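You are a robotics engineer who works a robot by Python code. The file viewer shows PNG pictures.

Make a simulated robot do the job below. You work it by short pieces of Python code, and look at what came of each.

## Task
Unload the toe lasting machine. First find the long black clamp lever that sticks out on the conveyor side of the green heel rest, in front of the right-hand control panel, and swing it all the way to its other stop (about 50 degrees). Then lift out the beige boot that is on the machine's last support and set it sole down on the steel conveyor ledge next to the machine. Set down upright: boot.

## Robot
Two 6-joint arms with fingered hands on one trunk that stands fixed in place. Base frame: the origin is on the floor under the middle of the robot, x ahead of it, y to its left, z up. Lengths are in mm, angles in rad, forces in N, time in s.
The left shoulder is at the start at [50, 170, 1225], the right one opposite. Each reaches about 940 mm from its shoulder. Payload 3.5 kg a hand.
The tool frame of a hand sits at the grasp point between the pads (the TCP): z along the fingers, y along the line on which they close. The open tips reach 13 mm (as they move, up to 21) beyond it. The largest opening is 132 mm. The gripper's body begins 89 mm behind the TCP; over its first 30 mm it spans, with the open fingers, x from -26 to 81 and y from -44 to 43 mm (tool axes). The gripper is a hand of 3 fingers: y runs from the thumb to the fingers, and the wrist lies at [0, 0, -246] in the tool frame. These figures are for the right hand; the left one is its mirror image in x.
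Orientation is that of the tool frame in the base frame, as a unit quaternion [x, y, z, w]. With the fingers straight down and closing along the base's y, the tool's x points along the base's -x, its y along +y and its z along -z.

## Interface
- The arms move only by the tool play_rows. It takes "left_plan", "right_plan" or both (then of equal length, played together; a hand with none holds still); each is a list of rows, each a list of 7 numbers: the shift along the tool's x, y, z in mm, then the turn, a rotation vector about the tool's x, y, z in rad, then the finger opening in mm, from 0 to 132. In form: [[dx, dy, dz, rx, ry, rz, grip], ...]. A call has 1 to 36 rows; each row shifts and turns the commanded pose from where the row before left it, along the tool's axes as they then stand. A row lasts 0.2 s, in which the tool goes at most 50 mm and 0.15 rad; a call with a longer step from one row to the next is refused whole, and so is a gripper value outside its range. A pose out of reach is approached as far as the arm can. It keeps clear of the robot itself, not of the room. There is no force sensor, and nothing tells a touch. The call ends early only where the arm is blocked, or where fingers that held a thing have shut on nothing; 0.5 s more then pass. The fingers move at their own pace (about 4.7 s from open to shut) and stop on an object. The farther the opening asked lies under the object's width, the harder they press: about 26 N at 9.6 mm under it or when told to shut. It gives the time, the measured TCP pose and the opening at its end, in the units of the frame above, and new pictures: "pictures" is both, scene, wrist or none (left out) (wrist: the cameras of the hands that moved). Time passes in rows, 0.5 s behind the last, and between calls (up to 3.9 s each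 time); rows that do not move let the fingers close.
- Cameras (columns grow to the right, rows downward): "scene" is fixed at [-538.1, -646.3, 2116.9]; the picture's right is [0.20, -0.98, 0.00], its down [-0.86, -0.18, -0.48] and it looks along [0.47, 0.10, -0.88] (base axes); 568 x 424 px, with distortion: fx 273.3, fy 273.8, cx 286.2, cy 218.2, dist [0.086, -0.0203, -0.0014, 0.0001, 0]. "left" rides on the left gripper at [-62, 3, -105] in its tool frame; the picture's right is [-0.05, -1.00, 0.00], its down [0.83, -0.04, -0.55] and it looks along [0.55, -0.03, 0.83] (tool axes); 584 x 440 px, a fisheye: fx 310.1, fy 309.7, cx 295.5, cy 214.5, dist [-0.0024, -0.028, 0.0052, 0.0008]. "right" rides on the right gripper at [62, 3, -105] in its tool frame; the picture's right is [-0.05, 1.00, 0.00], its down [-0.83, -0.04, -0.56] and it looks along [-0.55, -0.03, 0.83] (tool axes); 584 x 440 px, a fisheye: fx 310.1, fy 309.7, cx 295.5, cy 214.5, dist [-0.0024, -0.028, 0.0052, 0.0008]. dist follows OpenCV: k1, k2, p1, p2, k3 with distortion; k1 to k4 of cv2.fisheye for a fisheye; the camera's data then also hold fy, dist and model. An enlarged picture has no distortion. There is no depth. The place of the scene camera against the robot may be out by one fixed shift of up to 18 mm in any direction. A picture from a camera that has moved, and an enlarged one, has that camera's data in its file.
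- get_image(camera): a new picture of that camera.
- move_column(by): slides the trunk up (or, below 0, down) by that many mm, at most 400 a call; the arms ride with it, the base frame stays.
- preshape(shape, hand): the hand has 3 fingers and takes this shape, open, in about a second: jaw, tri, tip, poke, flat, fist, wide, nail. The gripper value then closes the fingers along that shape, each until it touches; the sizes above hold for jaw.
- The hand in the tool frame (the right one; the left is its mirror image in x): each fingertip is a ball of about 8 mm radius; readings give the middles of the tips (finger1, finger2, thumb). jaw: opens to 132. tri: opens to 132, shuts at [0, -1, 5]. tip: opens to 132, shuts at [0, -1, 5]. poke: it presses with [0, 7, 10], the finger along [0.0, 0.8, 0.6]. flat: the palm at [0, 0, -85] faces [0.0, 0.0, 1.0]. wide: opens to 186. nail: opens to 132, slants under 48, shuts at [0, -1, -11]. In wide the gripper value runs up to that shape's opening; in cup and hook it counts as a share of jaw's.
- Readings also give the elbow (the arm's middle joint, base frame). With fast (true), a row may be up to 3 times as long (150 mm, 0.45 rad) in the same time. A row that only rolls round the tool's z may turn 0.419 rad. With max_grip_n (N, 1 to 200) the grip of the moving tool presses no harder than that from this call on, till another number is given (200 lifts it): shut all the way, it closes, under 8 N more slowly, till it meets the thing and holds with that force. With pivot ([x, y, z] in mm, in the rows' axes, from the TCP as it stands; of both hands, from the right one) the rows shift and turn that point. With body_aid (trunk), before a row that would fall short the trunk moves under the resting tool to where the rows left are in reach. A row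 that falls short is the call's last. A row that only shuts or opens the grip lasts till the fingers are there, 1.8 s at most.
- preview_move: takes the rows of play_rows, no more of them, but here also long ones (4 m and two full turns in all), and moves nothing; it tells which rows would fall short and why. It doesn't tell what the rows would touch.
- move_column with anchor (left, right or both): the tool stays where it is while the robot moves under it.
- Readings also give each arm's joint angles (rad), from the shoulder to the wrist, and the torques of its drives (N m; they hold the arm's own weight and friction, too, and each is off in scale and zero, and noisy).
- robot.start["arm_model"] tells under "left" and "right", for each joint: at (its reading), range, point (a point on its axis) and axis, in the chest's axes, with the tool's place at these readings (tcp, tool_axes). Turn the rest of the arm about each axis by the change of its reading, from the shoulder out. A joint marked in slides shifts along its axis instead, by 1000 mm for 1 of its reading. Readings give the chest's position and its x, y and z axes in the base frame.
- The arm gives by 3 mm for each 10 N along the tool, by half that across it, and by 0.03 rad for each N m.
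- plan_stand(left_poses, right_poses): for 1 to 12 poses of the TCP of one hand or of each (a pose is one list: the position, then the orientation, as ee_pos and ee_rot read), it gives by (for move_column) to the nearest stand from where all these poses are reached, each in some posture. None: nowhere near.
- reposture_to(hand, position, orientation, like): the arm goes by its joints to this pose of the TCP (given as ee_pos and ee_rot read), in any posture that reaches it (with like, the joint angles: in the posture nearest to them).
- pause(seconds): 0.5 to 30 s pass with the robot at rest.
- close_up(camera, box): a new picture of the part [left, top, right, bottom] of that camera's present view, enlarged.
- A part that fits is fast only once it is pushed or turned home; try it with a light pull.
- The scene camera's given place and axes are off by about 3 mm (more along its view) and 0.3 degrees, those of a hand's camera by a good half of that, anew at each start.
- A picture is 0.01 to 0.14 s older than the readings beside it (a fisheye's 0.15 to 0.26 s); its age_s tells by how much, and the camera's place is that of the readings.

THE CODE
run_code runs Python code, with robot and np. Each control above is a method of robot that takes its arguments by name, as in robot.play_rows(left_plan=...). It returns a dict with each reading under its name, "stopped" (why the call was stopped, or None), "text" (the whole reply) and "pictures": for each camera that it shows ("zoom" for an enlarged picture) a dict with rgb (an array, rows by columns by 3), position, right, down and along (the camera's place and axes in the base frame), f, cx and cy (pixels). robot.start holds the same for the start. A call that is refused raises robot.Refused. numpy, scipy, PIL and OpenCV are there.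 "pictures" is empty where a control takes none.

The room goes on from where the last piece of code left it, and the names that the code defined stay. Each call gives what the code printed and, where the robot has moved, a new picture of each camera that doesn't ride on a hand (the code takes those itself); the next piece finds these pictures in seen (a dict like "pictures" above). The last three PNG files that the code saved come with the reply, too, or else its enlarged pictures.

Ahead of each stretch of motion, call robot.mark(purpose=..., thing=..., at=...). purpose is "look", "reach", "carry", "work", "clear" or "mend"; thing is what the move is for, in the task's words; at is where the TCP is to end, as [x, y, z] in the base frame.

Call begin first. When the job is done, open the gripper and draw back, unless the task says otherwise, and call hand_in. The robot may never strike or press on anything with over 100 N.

Request:
begin()

```text
The code runs in /workdir/runs/start0.
time: 0.0
left_ee_pos: [684.0, 169.6, 1217.3]
left_ee_rot: [0.0, 1.0, 0.0, -0.001]
left_opening: 131.7
left_shape: jaw
left_fingertips: [[-11.5, 74.5, 5.1], [12.1, 74.3, 5.3], [0.3, -75.3, 4.4]]
left_joint angles: [0.0, 1.934, 0.0, 0.257, 0.0, -1.934, 1.571]
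left_joint torques: [0.05, 14.3, 0.16, 8.37, 0.13, -0.05, 0.09]
left_elbow: [591.5, 172.2, 1429.7]
right_ee_pos: [562.6, -170.6, 1218.7]
right_ee_rot: [0.001, 1.0, 0.0, 0.0]
right_opening: 132.0
right_shape: jaw
right_fingertips: [[12.0, 74.3, 5.5], [-11.9, 73.3, 4.8], [0.0, -75.3, 3.9]]
right_joint angles: [0.0, 2.011, 0.0, 0.145, 0.0, -2.011, -1.571]
right_joint torques: [-1.72, 8.91, 0.38, 13.73, -0.16, -0.04, -0.32]
right_elbow: [472.6, -170.5, 1425.0]
trunk travel left (down, up): [-710.0, 0.0]
chest position: [-0.0, 0.1, 1224.6]
chest axes: [[1.0, 0.0, -0.0011], [0.0, 1.0, 0.0], [0.0011, 0.0, 1.0]]
at 0 s; pictures: scene
```

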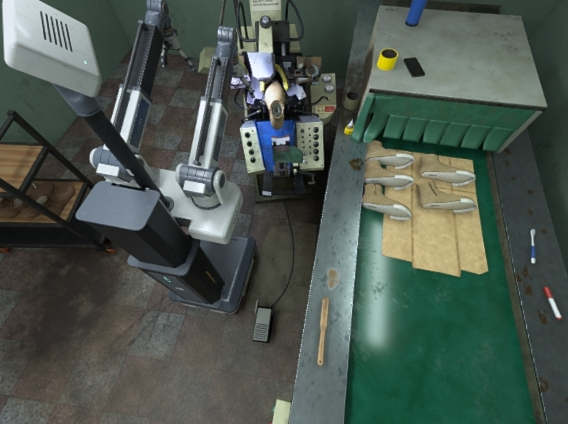

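```python
import numpy as np, cv2, json
from PIL import Image
print(robot.start.keys())
print(robot.start['arm_model'])
def save(p,name,scale=1):
    im=Image.fromarray(np.asarray(p['rgb']).astype(np.uint8))
    if scale!=1: im=im.resize((int(im.width*scale),int(im.height*scale)),Image.LANCZOS)
    im.save(name)
z1=robot.close_up(camera='scene',box=[225,60,355,200])
print(z1['text'])
z1=z1['pictures']['zoom']; print({k:v for k,v in z1.items() if k!='rgb'}, z1['rgb'].shape)
save(z1,'z1.png')
r=robot.get_image(camera='right')['pictures']['right']; save(r,'r.png',1.5)
l=robot.get_image(camera='left')['pictures']['left']; save(l,'l.png',1.5)
print({k:v for k,v in r.items() if k!='rgb'})
```

```text
dict_keys(['stopped', 'text', 'time', 'left_ee_pos', 'left_ee_rot', 'left_opening', 'left_shape', 'left_fingertips', 'left_joint angles', 'left_joint torques', 'left_elbow', 'right_ee_pos', 'right_ee_rot', 'right_opening', 'right_shape', 'right_fingertips', 'right_joint angles', 'right_joint torques', 'right_elbow', 'trunk travel left (down, up)', 'chest position', 'chest axes', 'pictures', 'arm_model'])
{'left': {'at': [0.0, 1.93348, 0.0, 0.25621, -0.00017, -1.93348, 1.5708], 'range': [[-1.8675, 1.8675], [0.66323, 2.40855], [0.0, 0.0], [0.0, 0.27925], [-2.86234, 2.86234], [-2.00713, 2.00713], [-3.00197, 3.00197]], 'point': [[48.8, 170.0, -129.2], [48.7, 170.0, 0.8], [329.1, 170.0, 107.5], [587.2, 170.0, 205.8], [587.2, 170.0, 205.8], [680.7, 170.0, 241.3], [680.7, 170.0, 176.3]], 'axis': [[-0.0011, 0.0, 1.0], [0.0, -1.0, 0.0], [0.0, 0.0, 0.0], [0.9346, 0.0, 0.3557], [-0.9346, 0.0, -0.3557], [0.0, -1.0, -0.0001], [-0.0011, -0.0001, 1.0]], 'slides': [False, False, False, True, False, False, False], 'tcp': [680.9, 170.0, -5.0], 'tool_axes': [[-1.0, 0.0, -0.0011], [0.0, 1.0, 0.0001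], [0.0011, 0.0001, -1.0]]}, 'right': {'at': [0.0, 2.01132, 0.0, 0.14539, 0.0, -2.0101, -1.5708], 'range': [[-1.8675, 1.8675], [0.66323, 2.40855], [0.0, 0.0], [0.0, 0.27925], [-2.86234, 2.86234], [-2.00713, 2.00713], [-3.00197, 3.00197]], 'point': [[48.8, -170.0, -129.2], [48.7, -170.0, 0.8], [319.9, -170.0, 129.0], [469.5, -170.0, 199.7], [469.5, -170.0, 199.7], [559.9, -170.0, 242.4], [560.0, -170.0, 177.4]], 'axis': [[0.0011, 0.0, -1.0], [0.0, -1.0, 0.0], [0.0, 0.0, 0.0], [0.9041, 0.0, 0.4273], [0.9041, 0.0, 0.4273], [-0.0001, -1.0, 0.0001], [0.0023, -0.0001, -1.0]], 'slides': [False, False, False, True, False, False, False], 'tcp': [560.5, -170.0, -3.9], 'tool_axes': [[-1.0, 0.0001, -0.0023], [0.0001, 1.0, -0.0001], [0.0023, -0.0001, -1.0]]}}
3.10 times; it has an f, cx and cy of its own
{'position': array([-538.1, -646.3, 2116.9]), 'right': array([ 0.2049, -0.9788,  0.    ]), 'down': array([-0.8612, -0.1803, -0.4752]), 'along': array([ 0.4651,  0.0974, -0.8799]), 'f': 848.5, 'cx': 272.3, 'cy': 477.1, 'age_s': 0.102} (421, 568, 3)
{'position': array([ 501.2, -166.3, 1324. ]), 'right': array([ 0.0514,  0.9986, -0.0011]), 'down': array([ 0.831 , -0.0422,  0.5546]), 'along': array([ 0.5538, -0.0294, -0.8322]), 'f': 310.1, 'cx': 295.5, 'cy': 214.5, 'fy': 309.7, 'dist': array([-0.0024, -0.028 ,  0.0052,  0.0008]), 'model': 'fisheye', 'age_s': 0.173}
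at 0 s; pictures: z1.png, r.png, l.png
```

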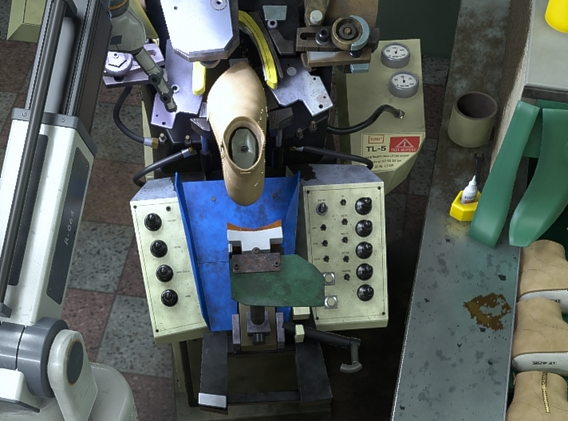

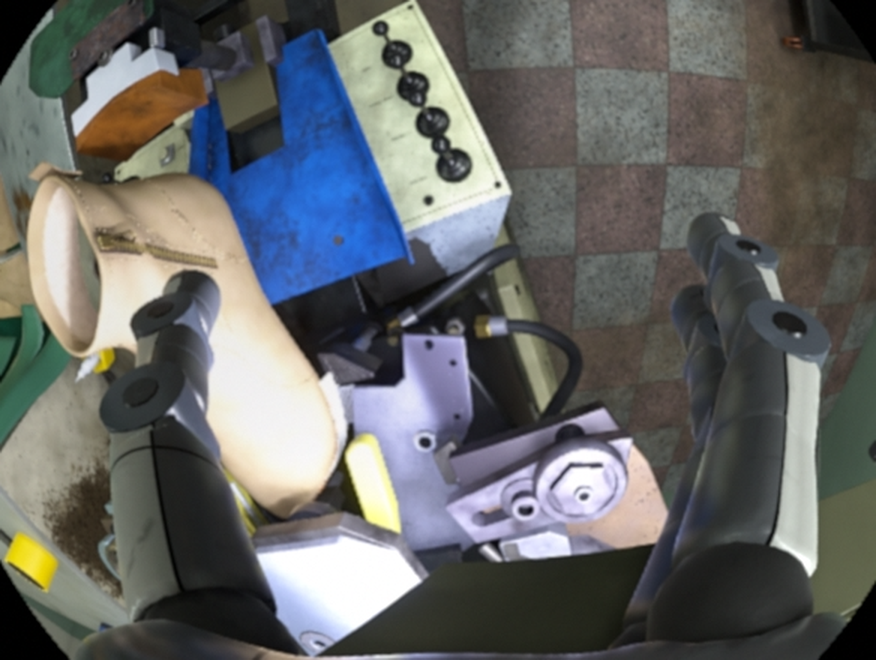

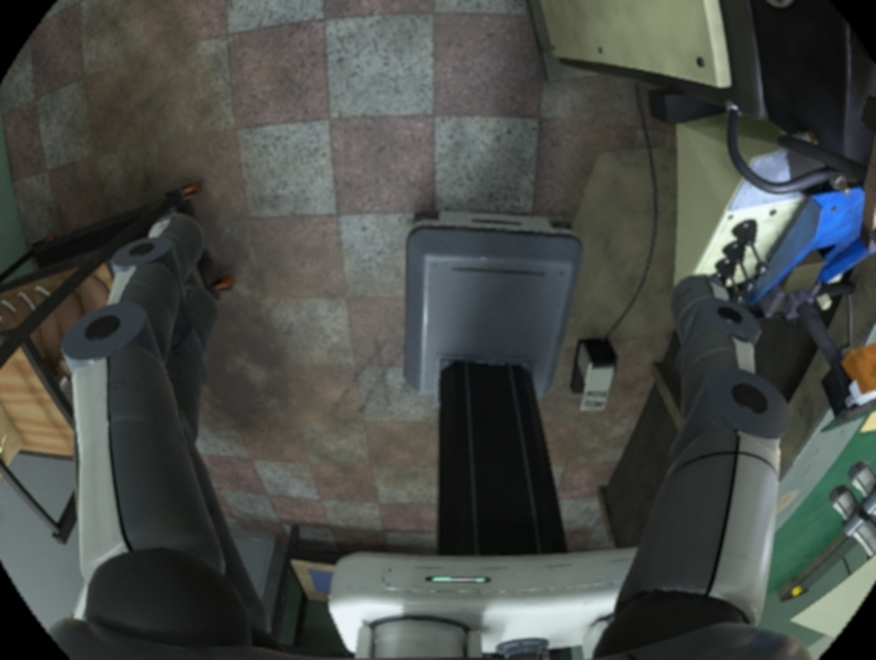

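```python
s0=robot.get_image(camera='scene')['pictures']['scene']
print({k:v for k,v in s0.items() if k!='rgb'})
z2=robot.close_up(camera='scene',box=[258,133,338,193])['pictures']['zoom']; save(z2,'z2.png',2)
print({k:v for k,v in z2.items() if k!='rgb'})
z3=robot.close_up(camera='scene',box=[235,65,320,135])['pictures']['zoom']; save(z3,'z3.png',2)
z4=robot.close_up(camera='left',box=[484,150,584,290])['pictures']['zoom']; save(z4,'z4.png',2)
print({k:v for k,v in z4.items() if k!='rgb'})
```

```text
{'position': array([-538.1, -646.3, 2116.9]), 'right': array([ 0.2049, -0.9788,  0.    ]), 'down': array([-0.8612, -0.1803, -0.4752]), 'along': array([ 0.4651,  0.0974, -0.8799]), 'f': 273.3, 'cx': 286.2, 'cy': 218.2, 'fy': 273.8, 'dist': array([ 0.086 , -0.0203, -0.0014,  0.0001,  0.    ]), 'model': 'radial', 'age_s': 0.102}
{'position': array([-538.1, -646.3, 2116.9]), 'right': array([ 0.2049, -0.9788,  0.    ]), 'down': array([-0.8612, -0.1803, -0.4752]), 'along': array([ 0.4651,  0.0974, -0.8799]), 'f': 1942.8, 'cx': 200.7, 'cy': 598.9, 'age_s': 0.102}
{'position': array([ 744.3,  174.2, 1322.8]), 'right': array([ 5.150e-02, -9.986e-01,  9.000e-04]), 'down': array([-0.8303, -0.0423,  0.5558]), 'along': array([-0.555 , -0.0294, -0.8313]), 'f': 771.6, 'cx': -540.1, 'cy': 269.1, 'age_s': 0.197}
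at 0 s; pictures: z2.png, z3.png, z4.png
```

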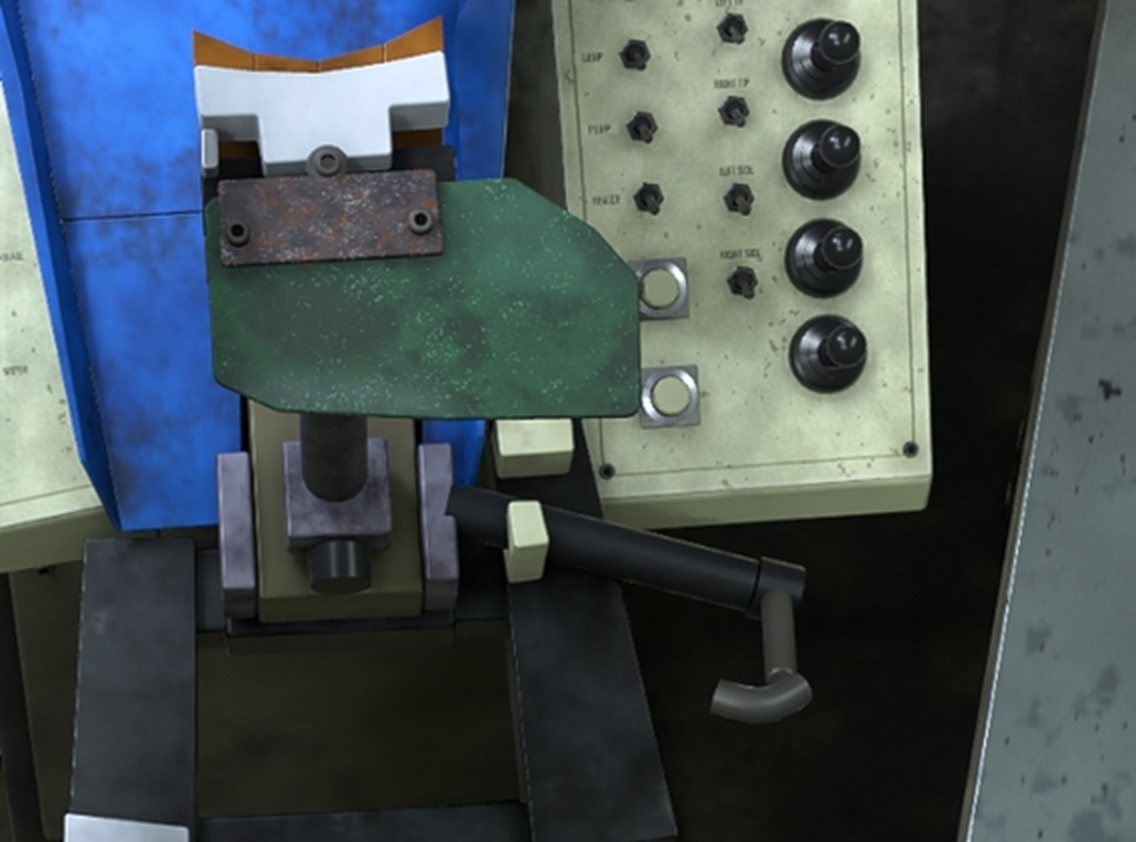

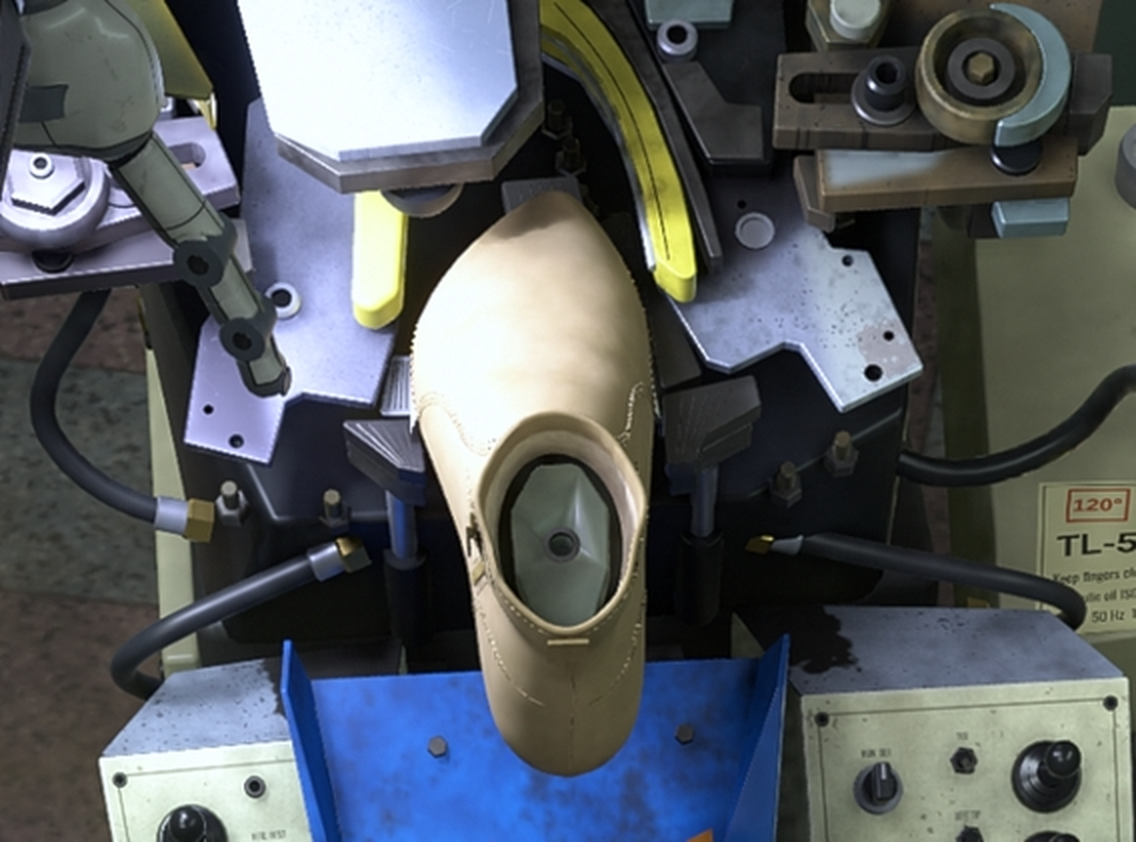

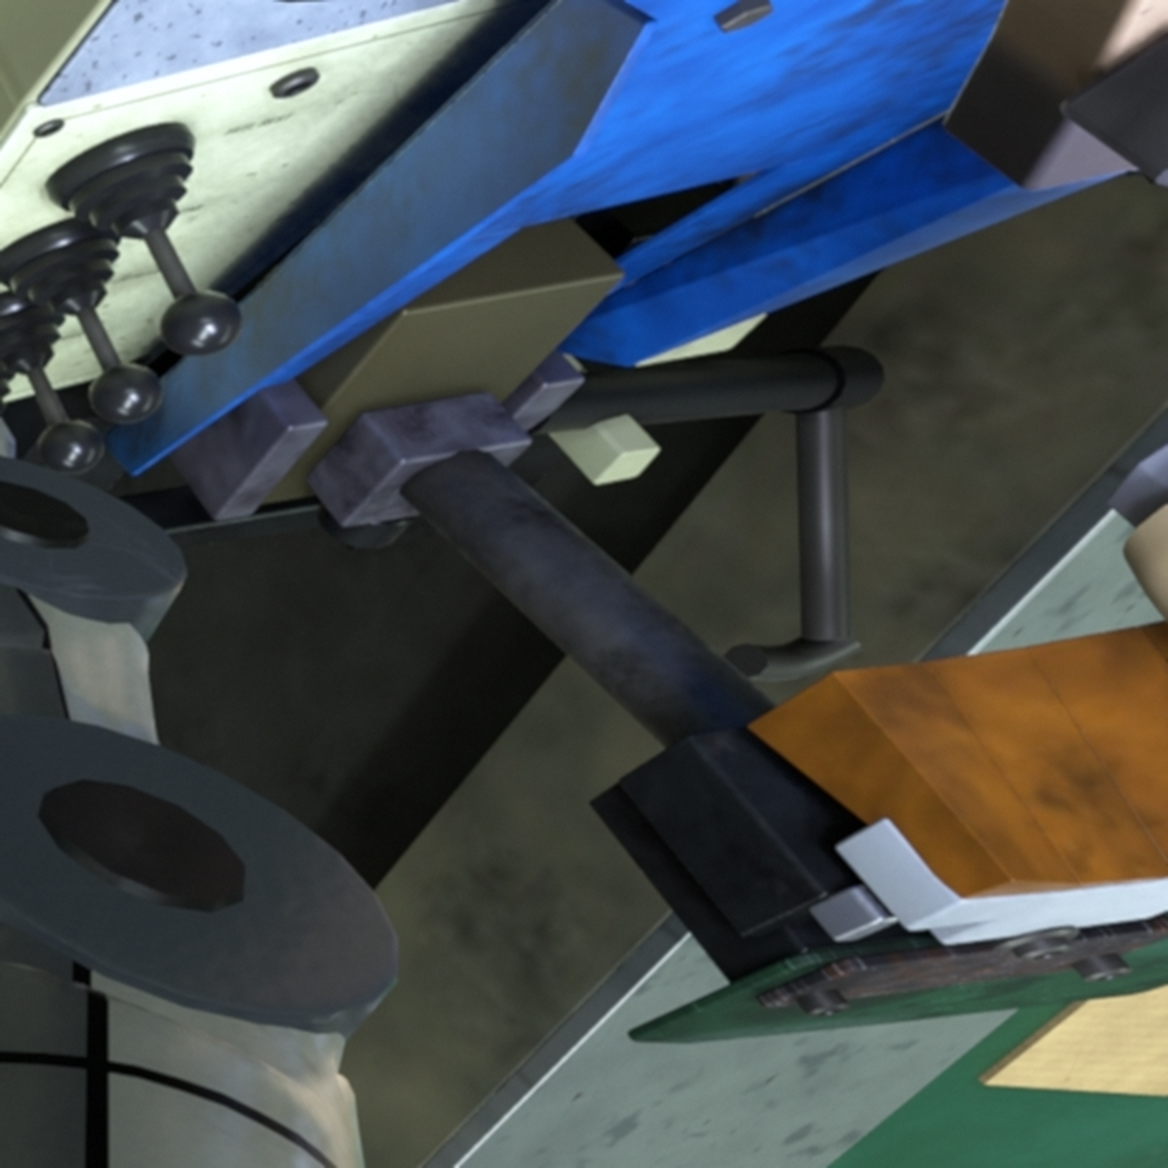

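```python
from scipy.spatial.transform import Rotation as Rot
np.set_printoptions(precision=1,suppress=True)
def ray(p,u,v,s=1):
    if s!=1: u=(u+0.5)/s-0.5; v=(v+0.5)/s-0.5
    K=np.array([[p['f'],0,p['cx']],[0,p.get('fy',p['f']),p['cy']],[0,0,1.]])
    pt=np.array([[[u,v]]],float)
    m=p.get('model')
    if m=='fisheye': x,y=cv2.fisheye.undistortPoints(pt,K,np.array(p['dist'],float))[0,0]
    elif m=='radial': x,y=cv2.undistortPoints(pt,K,np.array(p['dist'],float))[0,0]
    else: x,y=(u-p['cx'])/p['f'],(v-p['cy'])/p.get('fy',p['f'])
    d=x*np.array(p['right'])+y*np.array(p['down'])+np.array(p['along'])
    return np.array(p['position'],float),d/np.linalg.norm(d)
def proj(p,X,s=1):
    X=np.atleast_2d(X)-np.array(p['position'])
    c=np.stack([X@p['right'],X@p['down'],X@p['along']],1)
    K=np.array([[p['f'],0,p['cx']],[0,p.get('fy',p['f']),p['cy']],[0,0,1.]])
    m=p.get('model')
    if m=='fisheye':
        rr=np.hypot(c[:,0],c[:,1]); th=np.arctan2(rr,c[:,2]); k=p['dist']
        td=th*(1+k[0]*th**2+k[1]*th**4+k[2]*th**6+k[3]*th**8)
        uv=np.stack([K[0,0]*td*c[:,0]/rr+K[0,2],K[1,1]*td*c[:,1]/rr+K[1,2]],1)
    elif m=='radial': uv=cv2.projectPoints(c,np.zeros(3),np.zeros(3),K,np.array(p['dist'],float))[0][:,0]
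    else: uv=np.stack([K[0,0]*c[:,0]/c[:,2]+K[0,2],K[1,1]*c[:,1]/c[:,2]+K[1,2]],1)
    return (uv+0.5)*s-0.5
def tri(*rays):
    A=np.zeros((3,3));b=np.zeros(3)
    for o,d in rays:
        M=np.eye(3)-np.outer(d,d);A+=M;b+=M@o
    X=np.linalg.solve(A,b)
    return X,[round(float(np.linalg.norm(np.cross(X-o,d))),1) for o,d in rays]
def atz(r,z): o,d=r; return o+d*(z-o[2])/d[2]
pairs={'collar':((782,583),(843,378)),'arm top':((779,600),(820,412)),'arm end':((781,680),(826,640)),'handle tip':((716,697),(745,660)),
'stop top':((526,523),(622,462)),'post base':((333,480),(445,480)),'orange tip L':((193,32),(835,672)),'screwL':((237,232),(820,1000)),'screwR':((421,220),(1103,968)),'screwM':((327,160),(1040,940)),
'brkL top':((233,454),(305,425)),'shaft root':((452,500),(560,400))}
for k,(a,b) in pairs.items(): print(k,*tri(ray(z2,*a,2),ray(z4,*b,2)))
z5=robot.close_up(camera='left',box=[520,175,584,240])['pictures']['zoom']; save(z5,'z5.png',2)
z6=robot.close_up(camera='scene',box=[280,155,325,190])['pictures']['zoom']
def saveg(p,name,scale=2,g=0.55):
    a=(255*(np.asarray(p['rgb'])/255.)**g).astype(np.uint8)
    save({'rgb':a},name,scale)
saveg(z6,'z6.png'); saveg(z5,'z5.png')
z7=robot.close_up(camera='right',box=[20,0,240,160])['pictures']['zoom']; saveg(z7,'z7.png',2,0.7)
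```

```text
collar [ 496.4 -597.4  780.8] [2.4, 2.4]
arm top [ 483.4 -597.   783.9] [0.9, 0.9]
arm end [ 406.7 -606.1  832.5] [1.0, 1.0]
handle tip [ 394.3 -582.   831.4] [1.5, 1.5]
stop top [ 475.1 -488.2  818.2] [1.1, 1.1]
post base [ 471.  -407.5  832.2] [2.5, 2.5]
orange tip L [ 522.9 -338.  1012.6] [5.7, 5.7]
screwL [ 418.7 -384.5 1030.6] [0.5, 0.5]
screwR [ 437.3 -449.8 1032.2] [0.9, 0.9]
screwM [ 453.3 -411.  1038.1] [0.8, 0.8]
brkL top [ 484.9 -359.3  818.2] [0.5, 0.5]
shaft root [ 492.9 -456.   807.6] [5.1, 5.1]
at 0 s; pictures: z6.png, z5.png, z7.png
```

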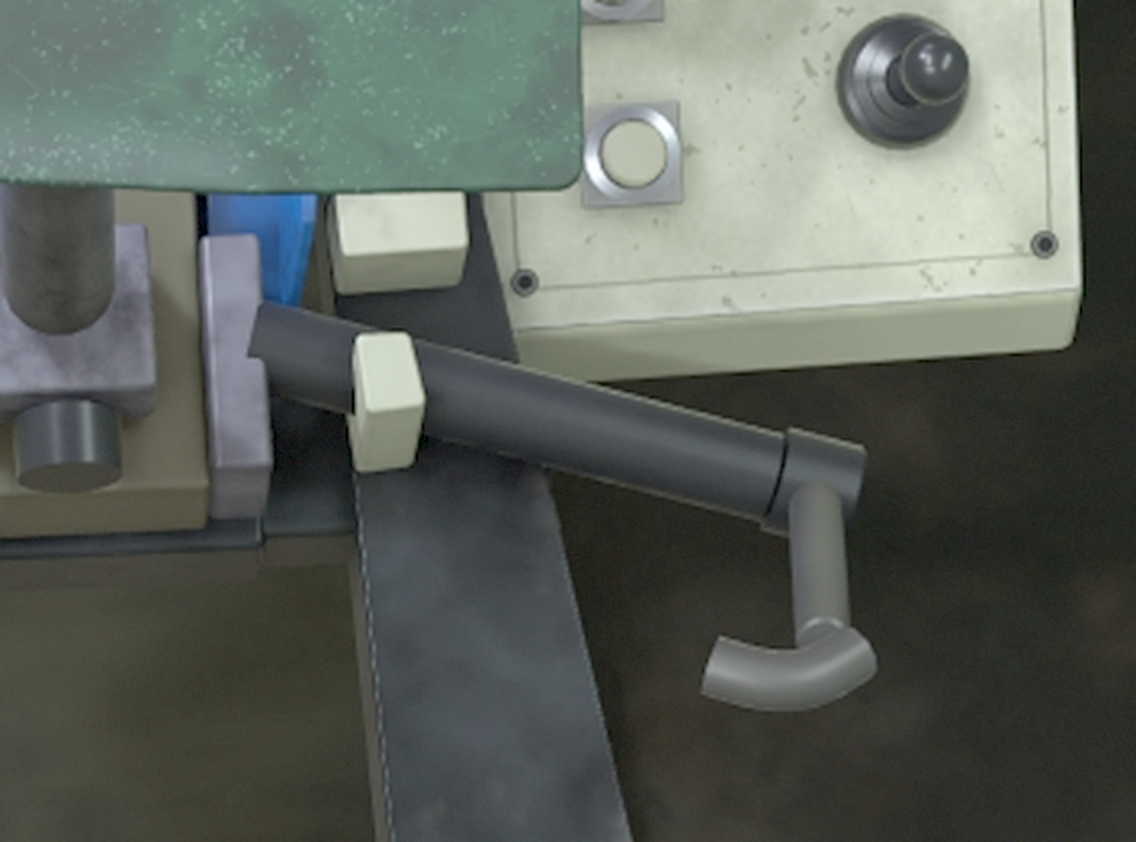

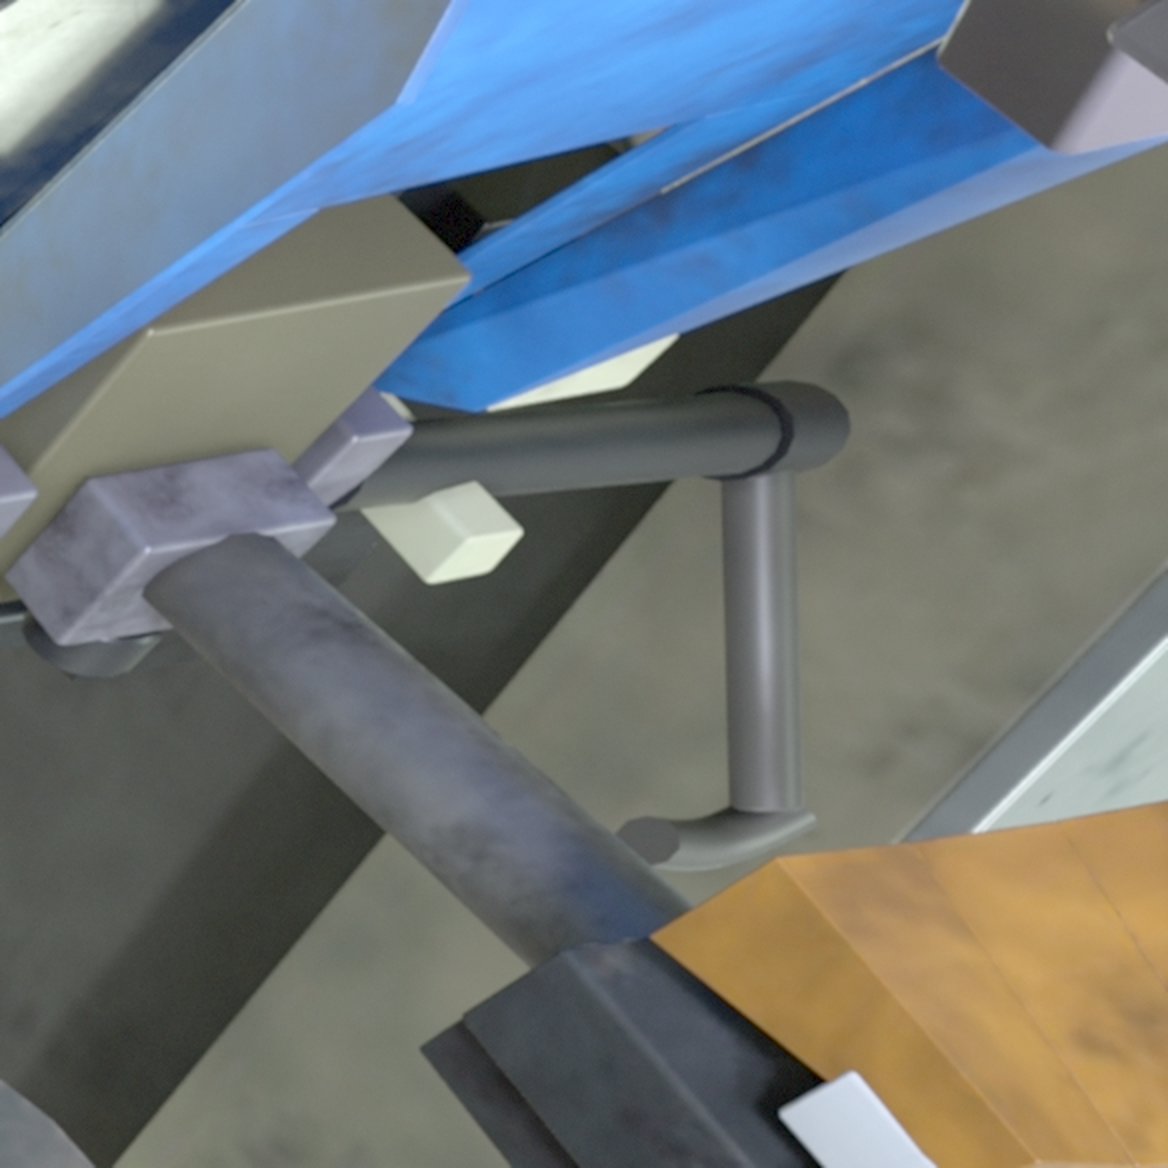

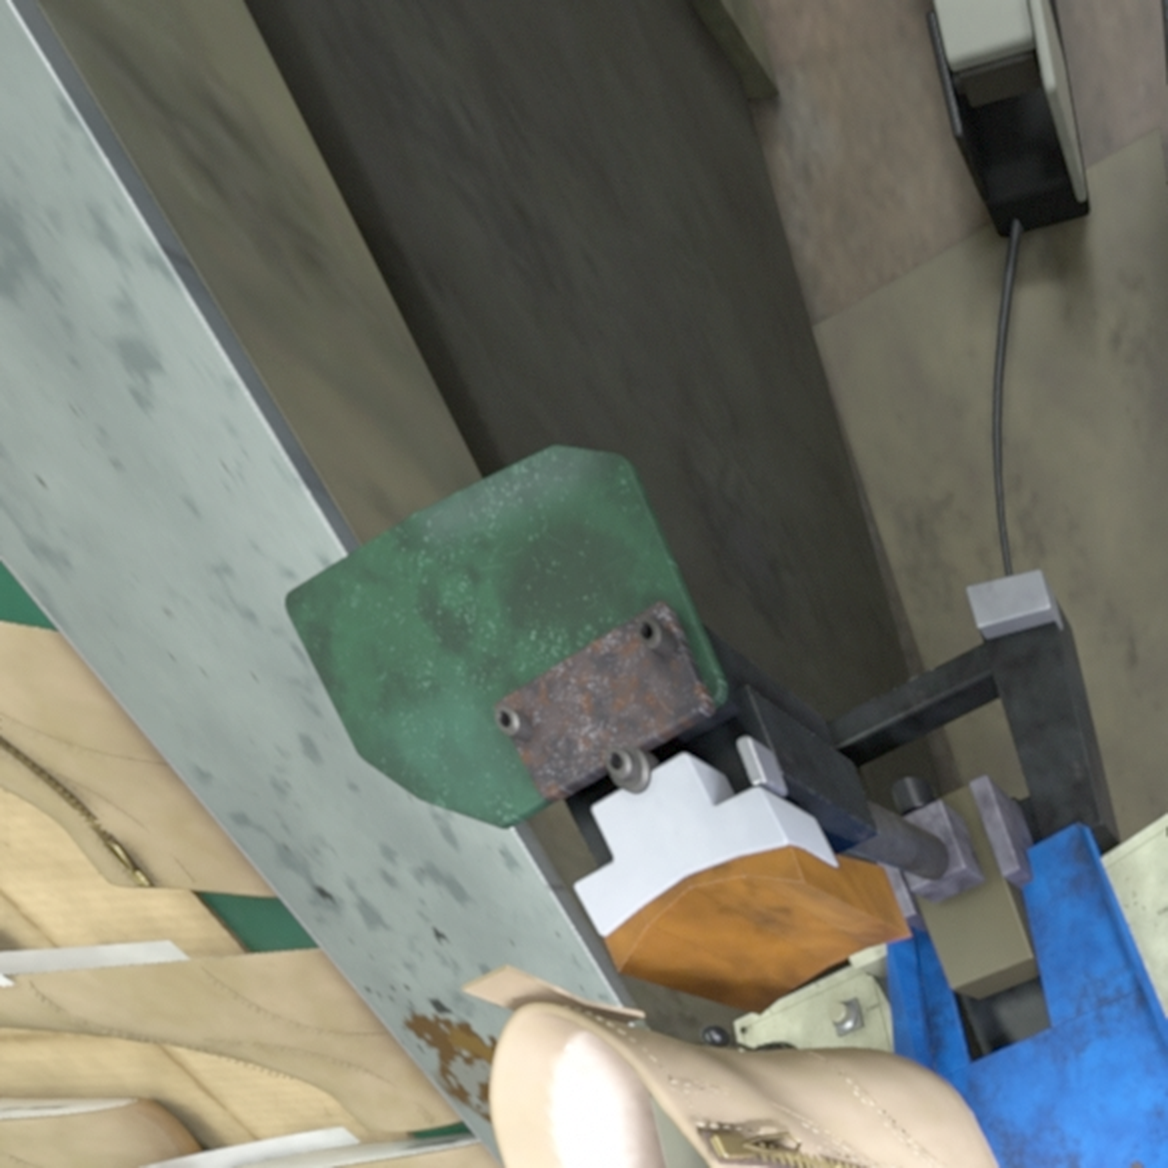

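```python
pairs={'screwL':((237,232),(650,631)),'screwR':((421,220),(507,718)),'screwM':((327,160),(622,765)),
'green FR':((638,412),(287,598)),'green R2':((638,275),(357,752)),'green BR':((512,179),(508,826)),'green FL':((283,412),(556,447)),'green FL2':((215,380),(628,457)),
'white R':((443,52),(603,937)),'white L':((195,66),(837,866)),'brkL top back':((233,454),(1020,880))}
for k,(a,b) in pairs.items(): print(k,*tri(ray(z2,*a,2),ray(z7,*b,2)))
print('ledge spot',tri(ray(z2,1109,388,2),ray(z7,322,893,2)))
z8=robot.close_up(camera='right',box=[10,90,260,370])['pictures']['zoom']; saveg(z8,'z8.png',2,1.5)
z9=robot.close_up(camera='scene',box=[280,80,420,260])['pictures']['zoom']; save(z9,'z9.png',2)
z10=robot.close_up(camera='scene',box=[270,200,420,380])['pictures']['zoom']; save(z10,'z10.png',2)
```

```text
screwL [ 419.2 -382.2 1027.5] [1.9, 1.9]
screwR [ 438.2 -448.  1028.4] [1.4, 1.4]
screwM [ 454.2 -409.1 1034.6] [1.4, 1.4]
green FR [ 394.1 -538.7  993.9] [1.7, 1.7]
green R2 [ 441.6 -529.4 1013.5] [1.5, 1.5]
green BR [ 468.4 -476.4 1024.2] [1.4, 1.4]
green FL [ 365.8 -410.2  995.4] [2.4, 2.4]
green FL2 [ 371.3 -383.4 1000.5] [2.5, 2.5]
white R [ 507.1 -442.9 1044.8] [0.3, 0.3]
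white L [ 490.3 -347.9 1031.2] [4.3, 4.3]
brkL top back [ 493.7 -354.3  804.3] [2.3, 2.3]
ledge spot (array([ 486.2, -707.2,  932.1]), [9.0, 9.0])
at 0 s; pictures: z8.png, z9.png, z10.png
```

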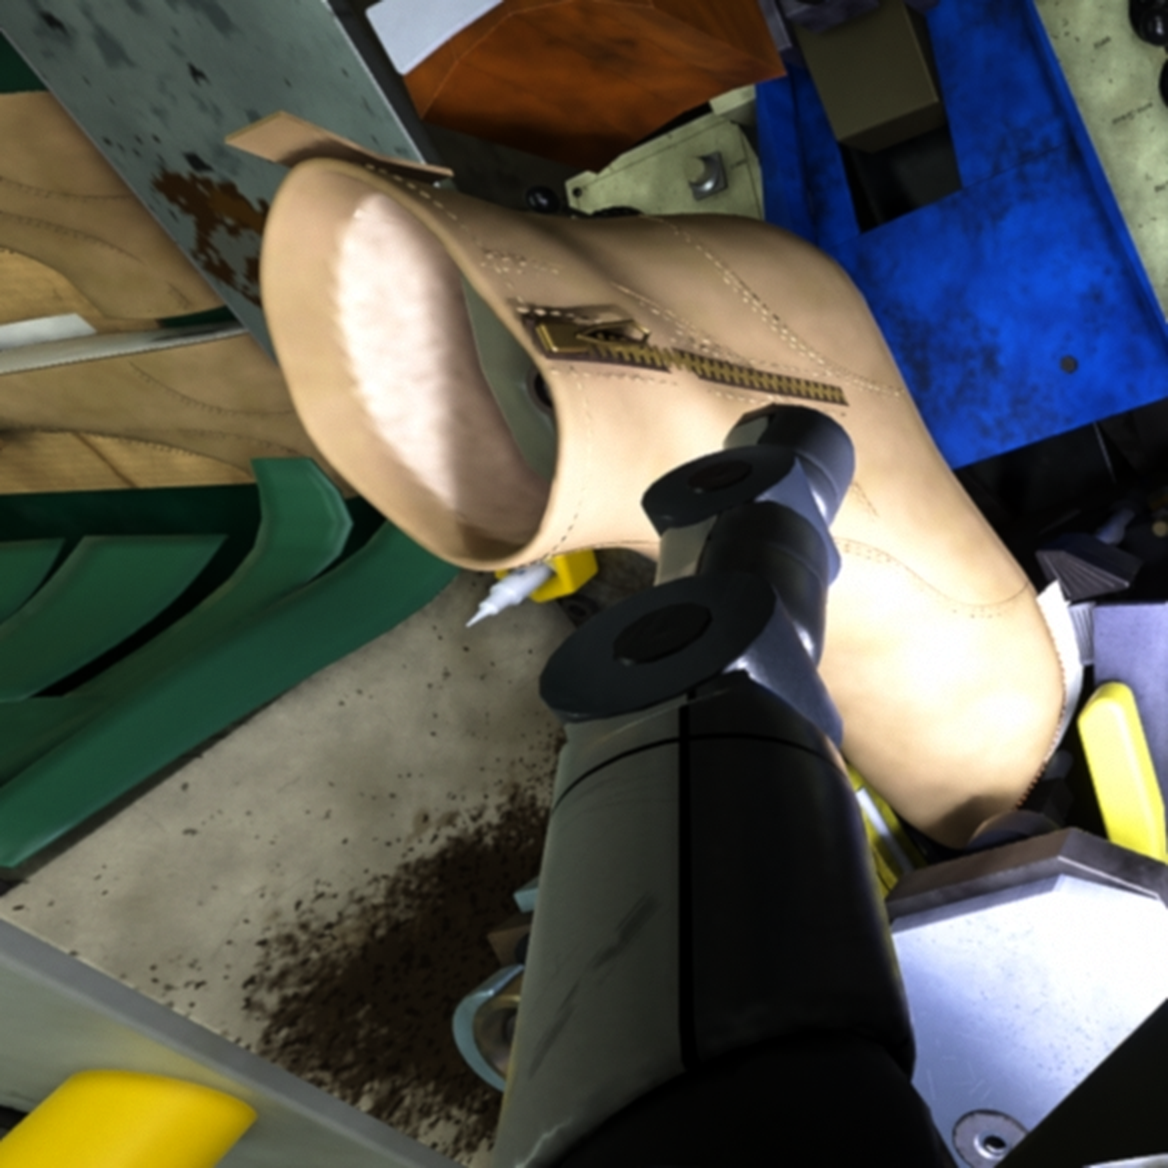

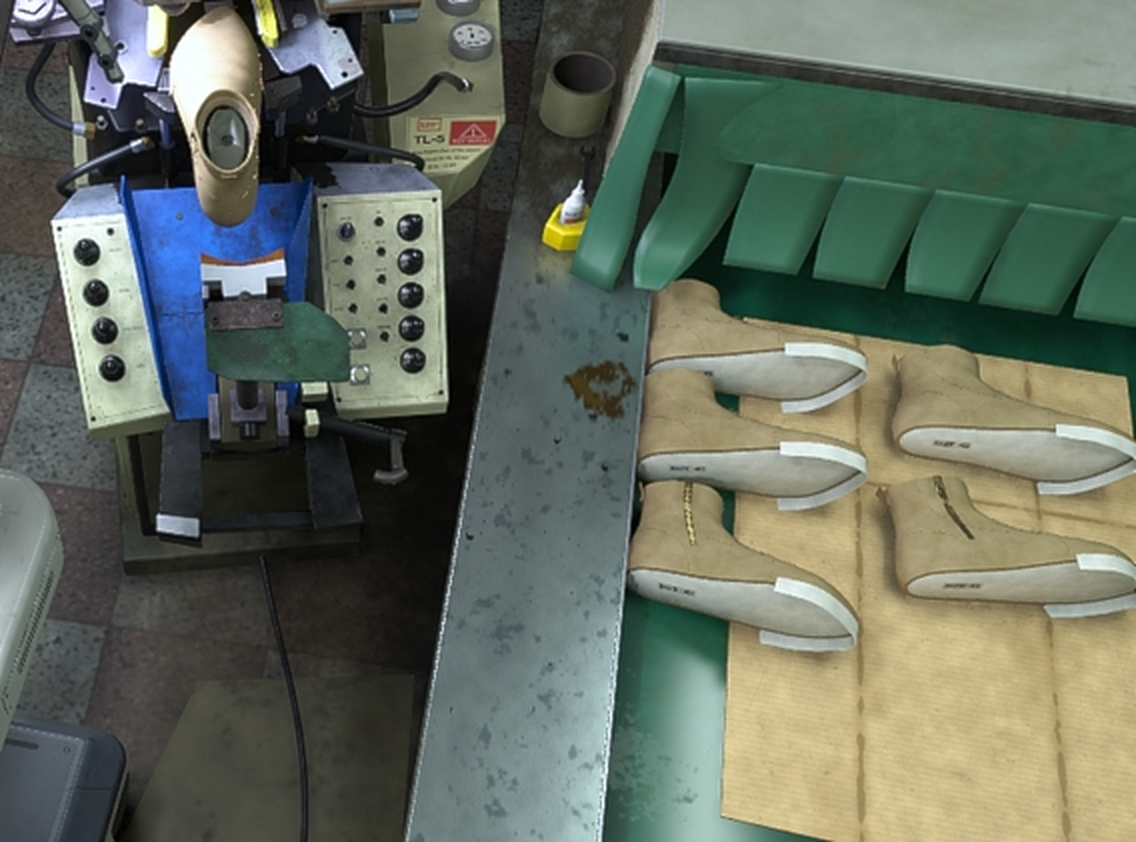

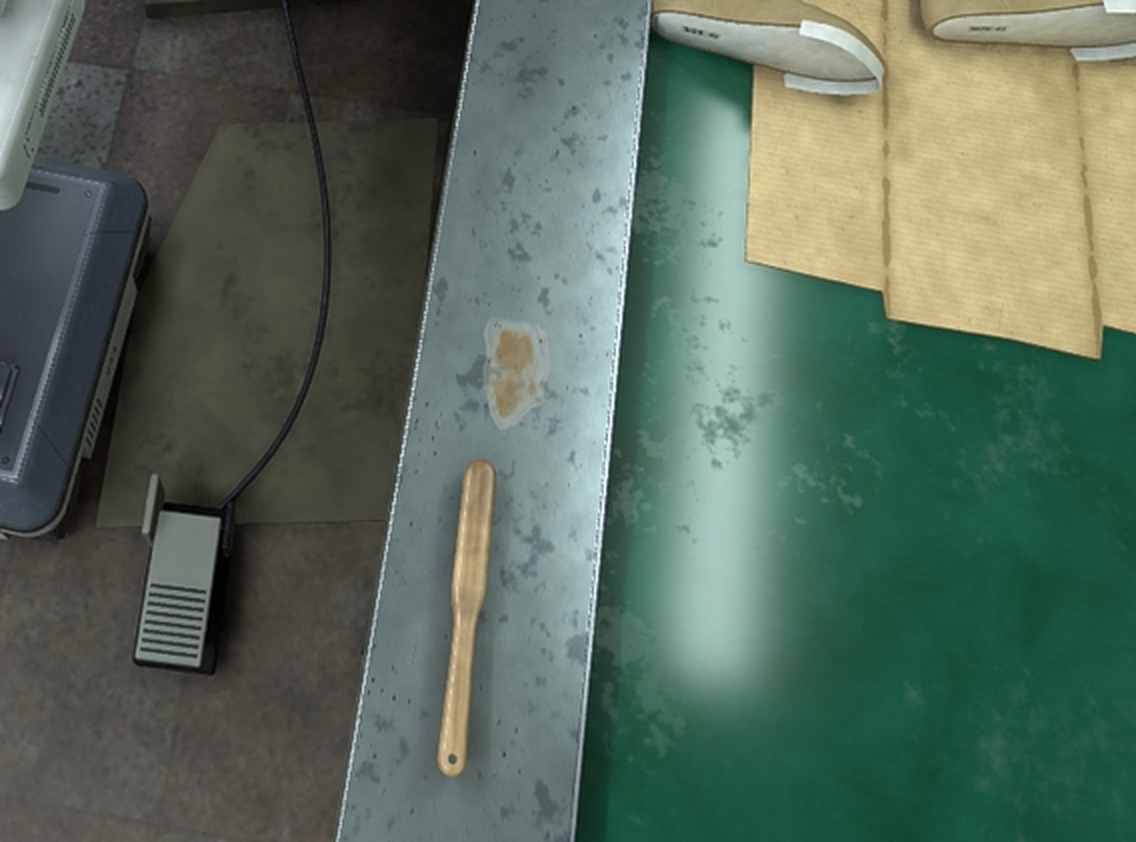

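```python
print('spot a',tri(ray(z9,605,467,2),ray(z7,322,893,2)))
print('spot b',tri(ray(z9,557,440,2),ray(z7,440,935,2)))
zl=tri(ray(z9,605,467,2),ray(z7,322,893,2))[0][2]
for uv in [(505,250),(470,470),(408,830),(650,300),(630,540),(602,830)]: print(uv,atz(ray(z9,*uv,2),zl))
for uv in [(30,0),(345,555),(515,830),(620,1005),(0,565),(320,950),(470,1125)]: print(uv,atz(ray(z7,*uv,2),zl))
for uv in [(480,462),(515,370),(452,775)]: print(uv,atz(ray(z10,*uv,2),zl))
print('ledge in left cam',atz(ray(z4,975,655,2),zl),atz(ray(z4,1110,512,2),zl),atz(ray(z4,460,1160,2),zl))
# boot
print('tab top',tri(ray(z3,568,642,2),ray(z8,253,126,2)))
print('rim back',tri(ray(z3,566,632,2),ray(z8,312,163,2)))
print('rim front',tri(ray(z3,555,417,2),ray(z8,485,567,2)))
print('hole',tri(ray(z3,562,544,2),ray(z8,548,392,2)))
print('toe',tri(ray(z3,555,193,2),ray(z8,955,848,2)))
print('zip pull',tri(ray(z3,478,570,2),ray(z8,560,337,2)))
print('yellow end',tri(ray(z3,375,318,2),ray(z8,1110,692,2)))
print('pad corner',tri(ray(z3,340,155,2),ray(z8,1060,880,2)),tri(ray(z3,480,143,2),ray(z8,893,935,2)),tri(ray(z3,342,192,2),ray(z8,1068,828,2)))
print('blue bolt',tri(ray(z3,437,746,2),ray(z8,1068,365,2)))
for X in [[496,-597,781],[407,-606,832]]: print(proj(z7,X,2))
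z11=robot.close_up(camera='scene',box=[130,0,330,150])['pictures']['zoom']; save(z11,'z11.png',2)
z12=robot.close_up(camera='scene',box=[355,165,425,225])['pictures']['zoom']; save(z12,'z12.png',2)
z13=robot.close_up(camera='right',box=[100,0,200,100])['pictures']['zoom']; saveg(z13,'z13.png',2)
```

```text
spot a (array([ 474.5, -852.8,  815.9]), [0.1, 0.1])
spot b (array([ 504.2, -791.1,  814.8]), [0.2, 0.2])
(505, 250) [ 809.1 -689.2  815.9]
(470, 470) [ 436.2 -691.6  815.9]
(408, 830) [ -38.8 -689.8  815.9]
(650, 300) [ 758.9 -887.9  815.9]
(630, 540) [ 374.  -890.9  815.9]
(602, 830) [   3.  -889.8  815.9]
(30, 0) [ 165.  -677.2  815.9]
(345, 555) [ 320.9 -687.4  815.9]
(515, 830) [ 446.6 -686.1  815.9]
(620, 1005) [ 557.4 -687.4  815.9]
(0, 565) [ 314.3 -888.5  815.9]
(320, 950) [ 508.8 -888.2  815.9]
(470, 1125) [ 645.  -884.   815.9]
(480, 462) [-220.8 -767.   815.9]
(515, 370) [-122.6 -789.   815.9]
(452, 775) [-494.9 -780.4  815.9]
ledge in left cam [ 391.2 -701.8  815.9] [ 462.  -698.6  815.9] [  44.1 -697.2  815.9]
tab top (array([ 512.7, -382. , 1145.4]), [0.4, 0.4])
rim back (array([ 521.1, -379. , 1142.1]), [0.8, 0.8])
rim front (array([ 605.2, -358. , 1178.8]), [3.1, 3.1])
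hole (array([ 581.1, -364.4, 1134.3]), [0.8, 0.8])
toe (array([ 804.9, -310.1, 1132.5]), [3.6, 3.6])
zip pull (array([ 557.7, -338. , 1142.7]), [6.5, 6.5])
yellow end (array([ 754. , -238.3, 1093.5]), [1.8, 1.8])
pad corner (array([ 728.4, -236.6, 1192.2]), [3.1, 3.1]) (array([ 743.7, -293.2, 1198. ]), [5.2, 5.2]) (array([ 726.9, -236.7, 1175.7]), [2.7, 2.7])
blue bolt (array([ 670.2, -275.8,  924.6]), [0.5, 0.5])
[[721.6 905. ]]
[[563.  740.9]]
at 0 s; pictures: z11.png, z12.png, z13.png
```

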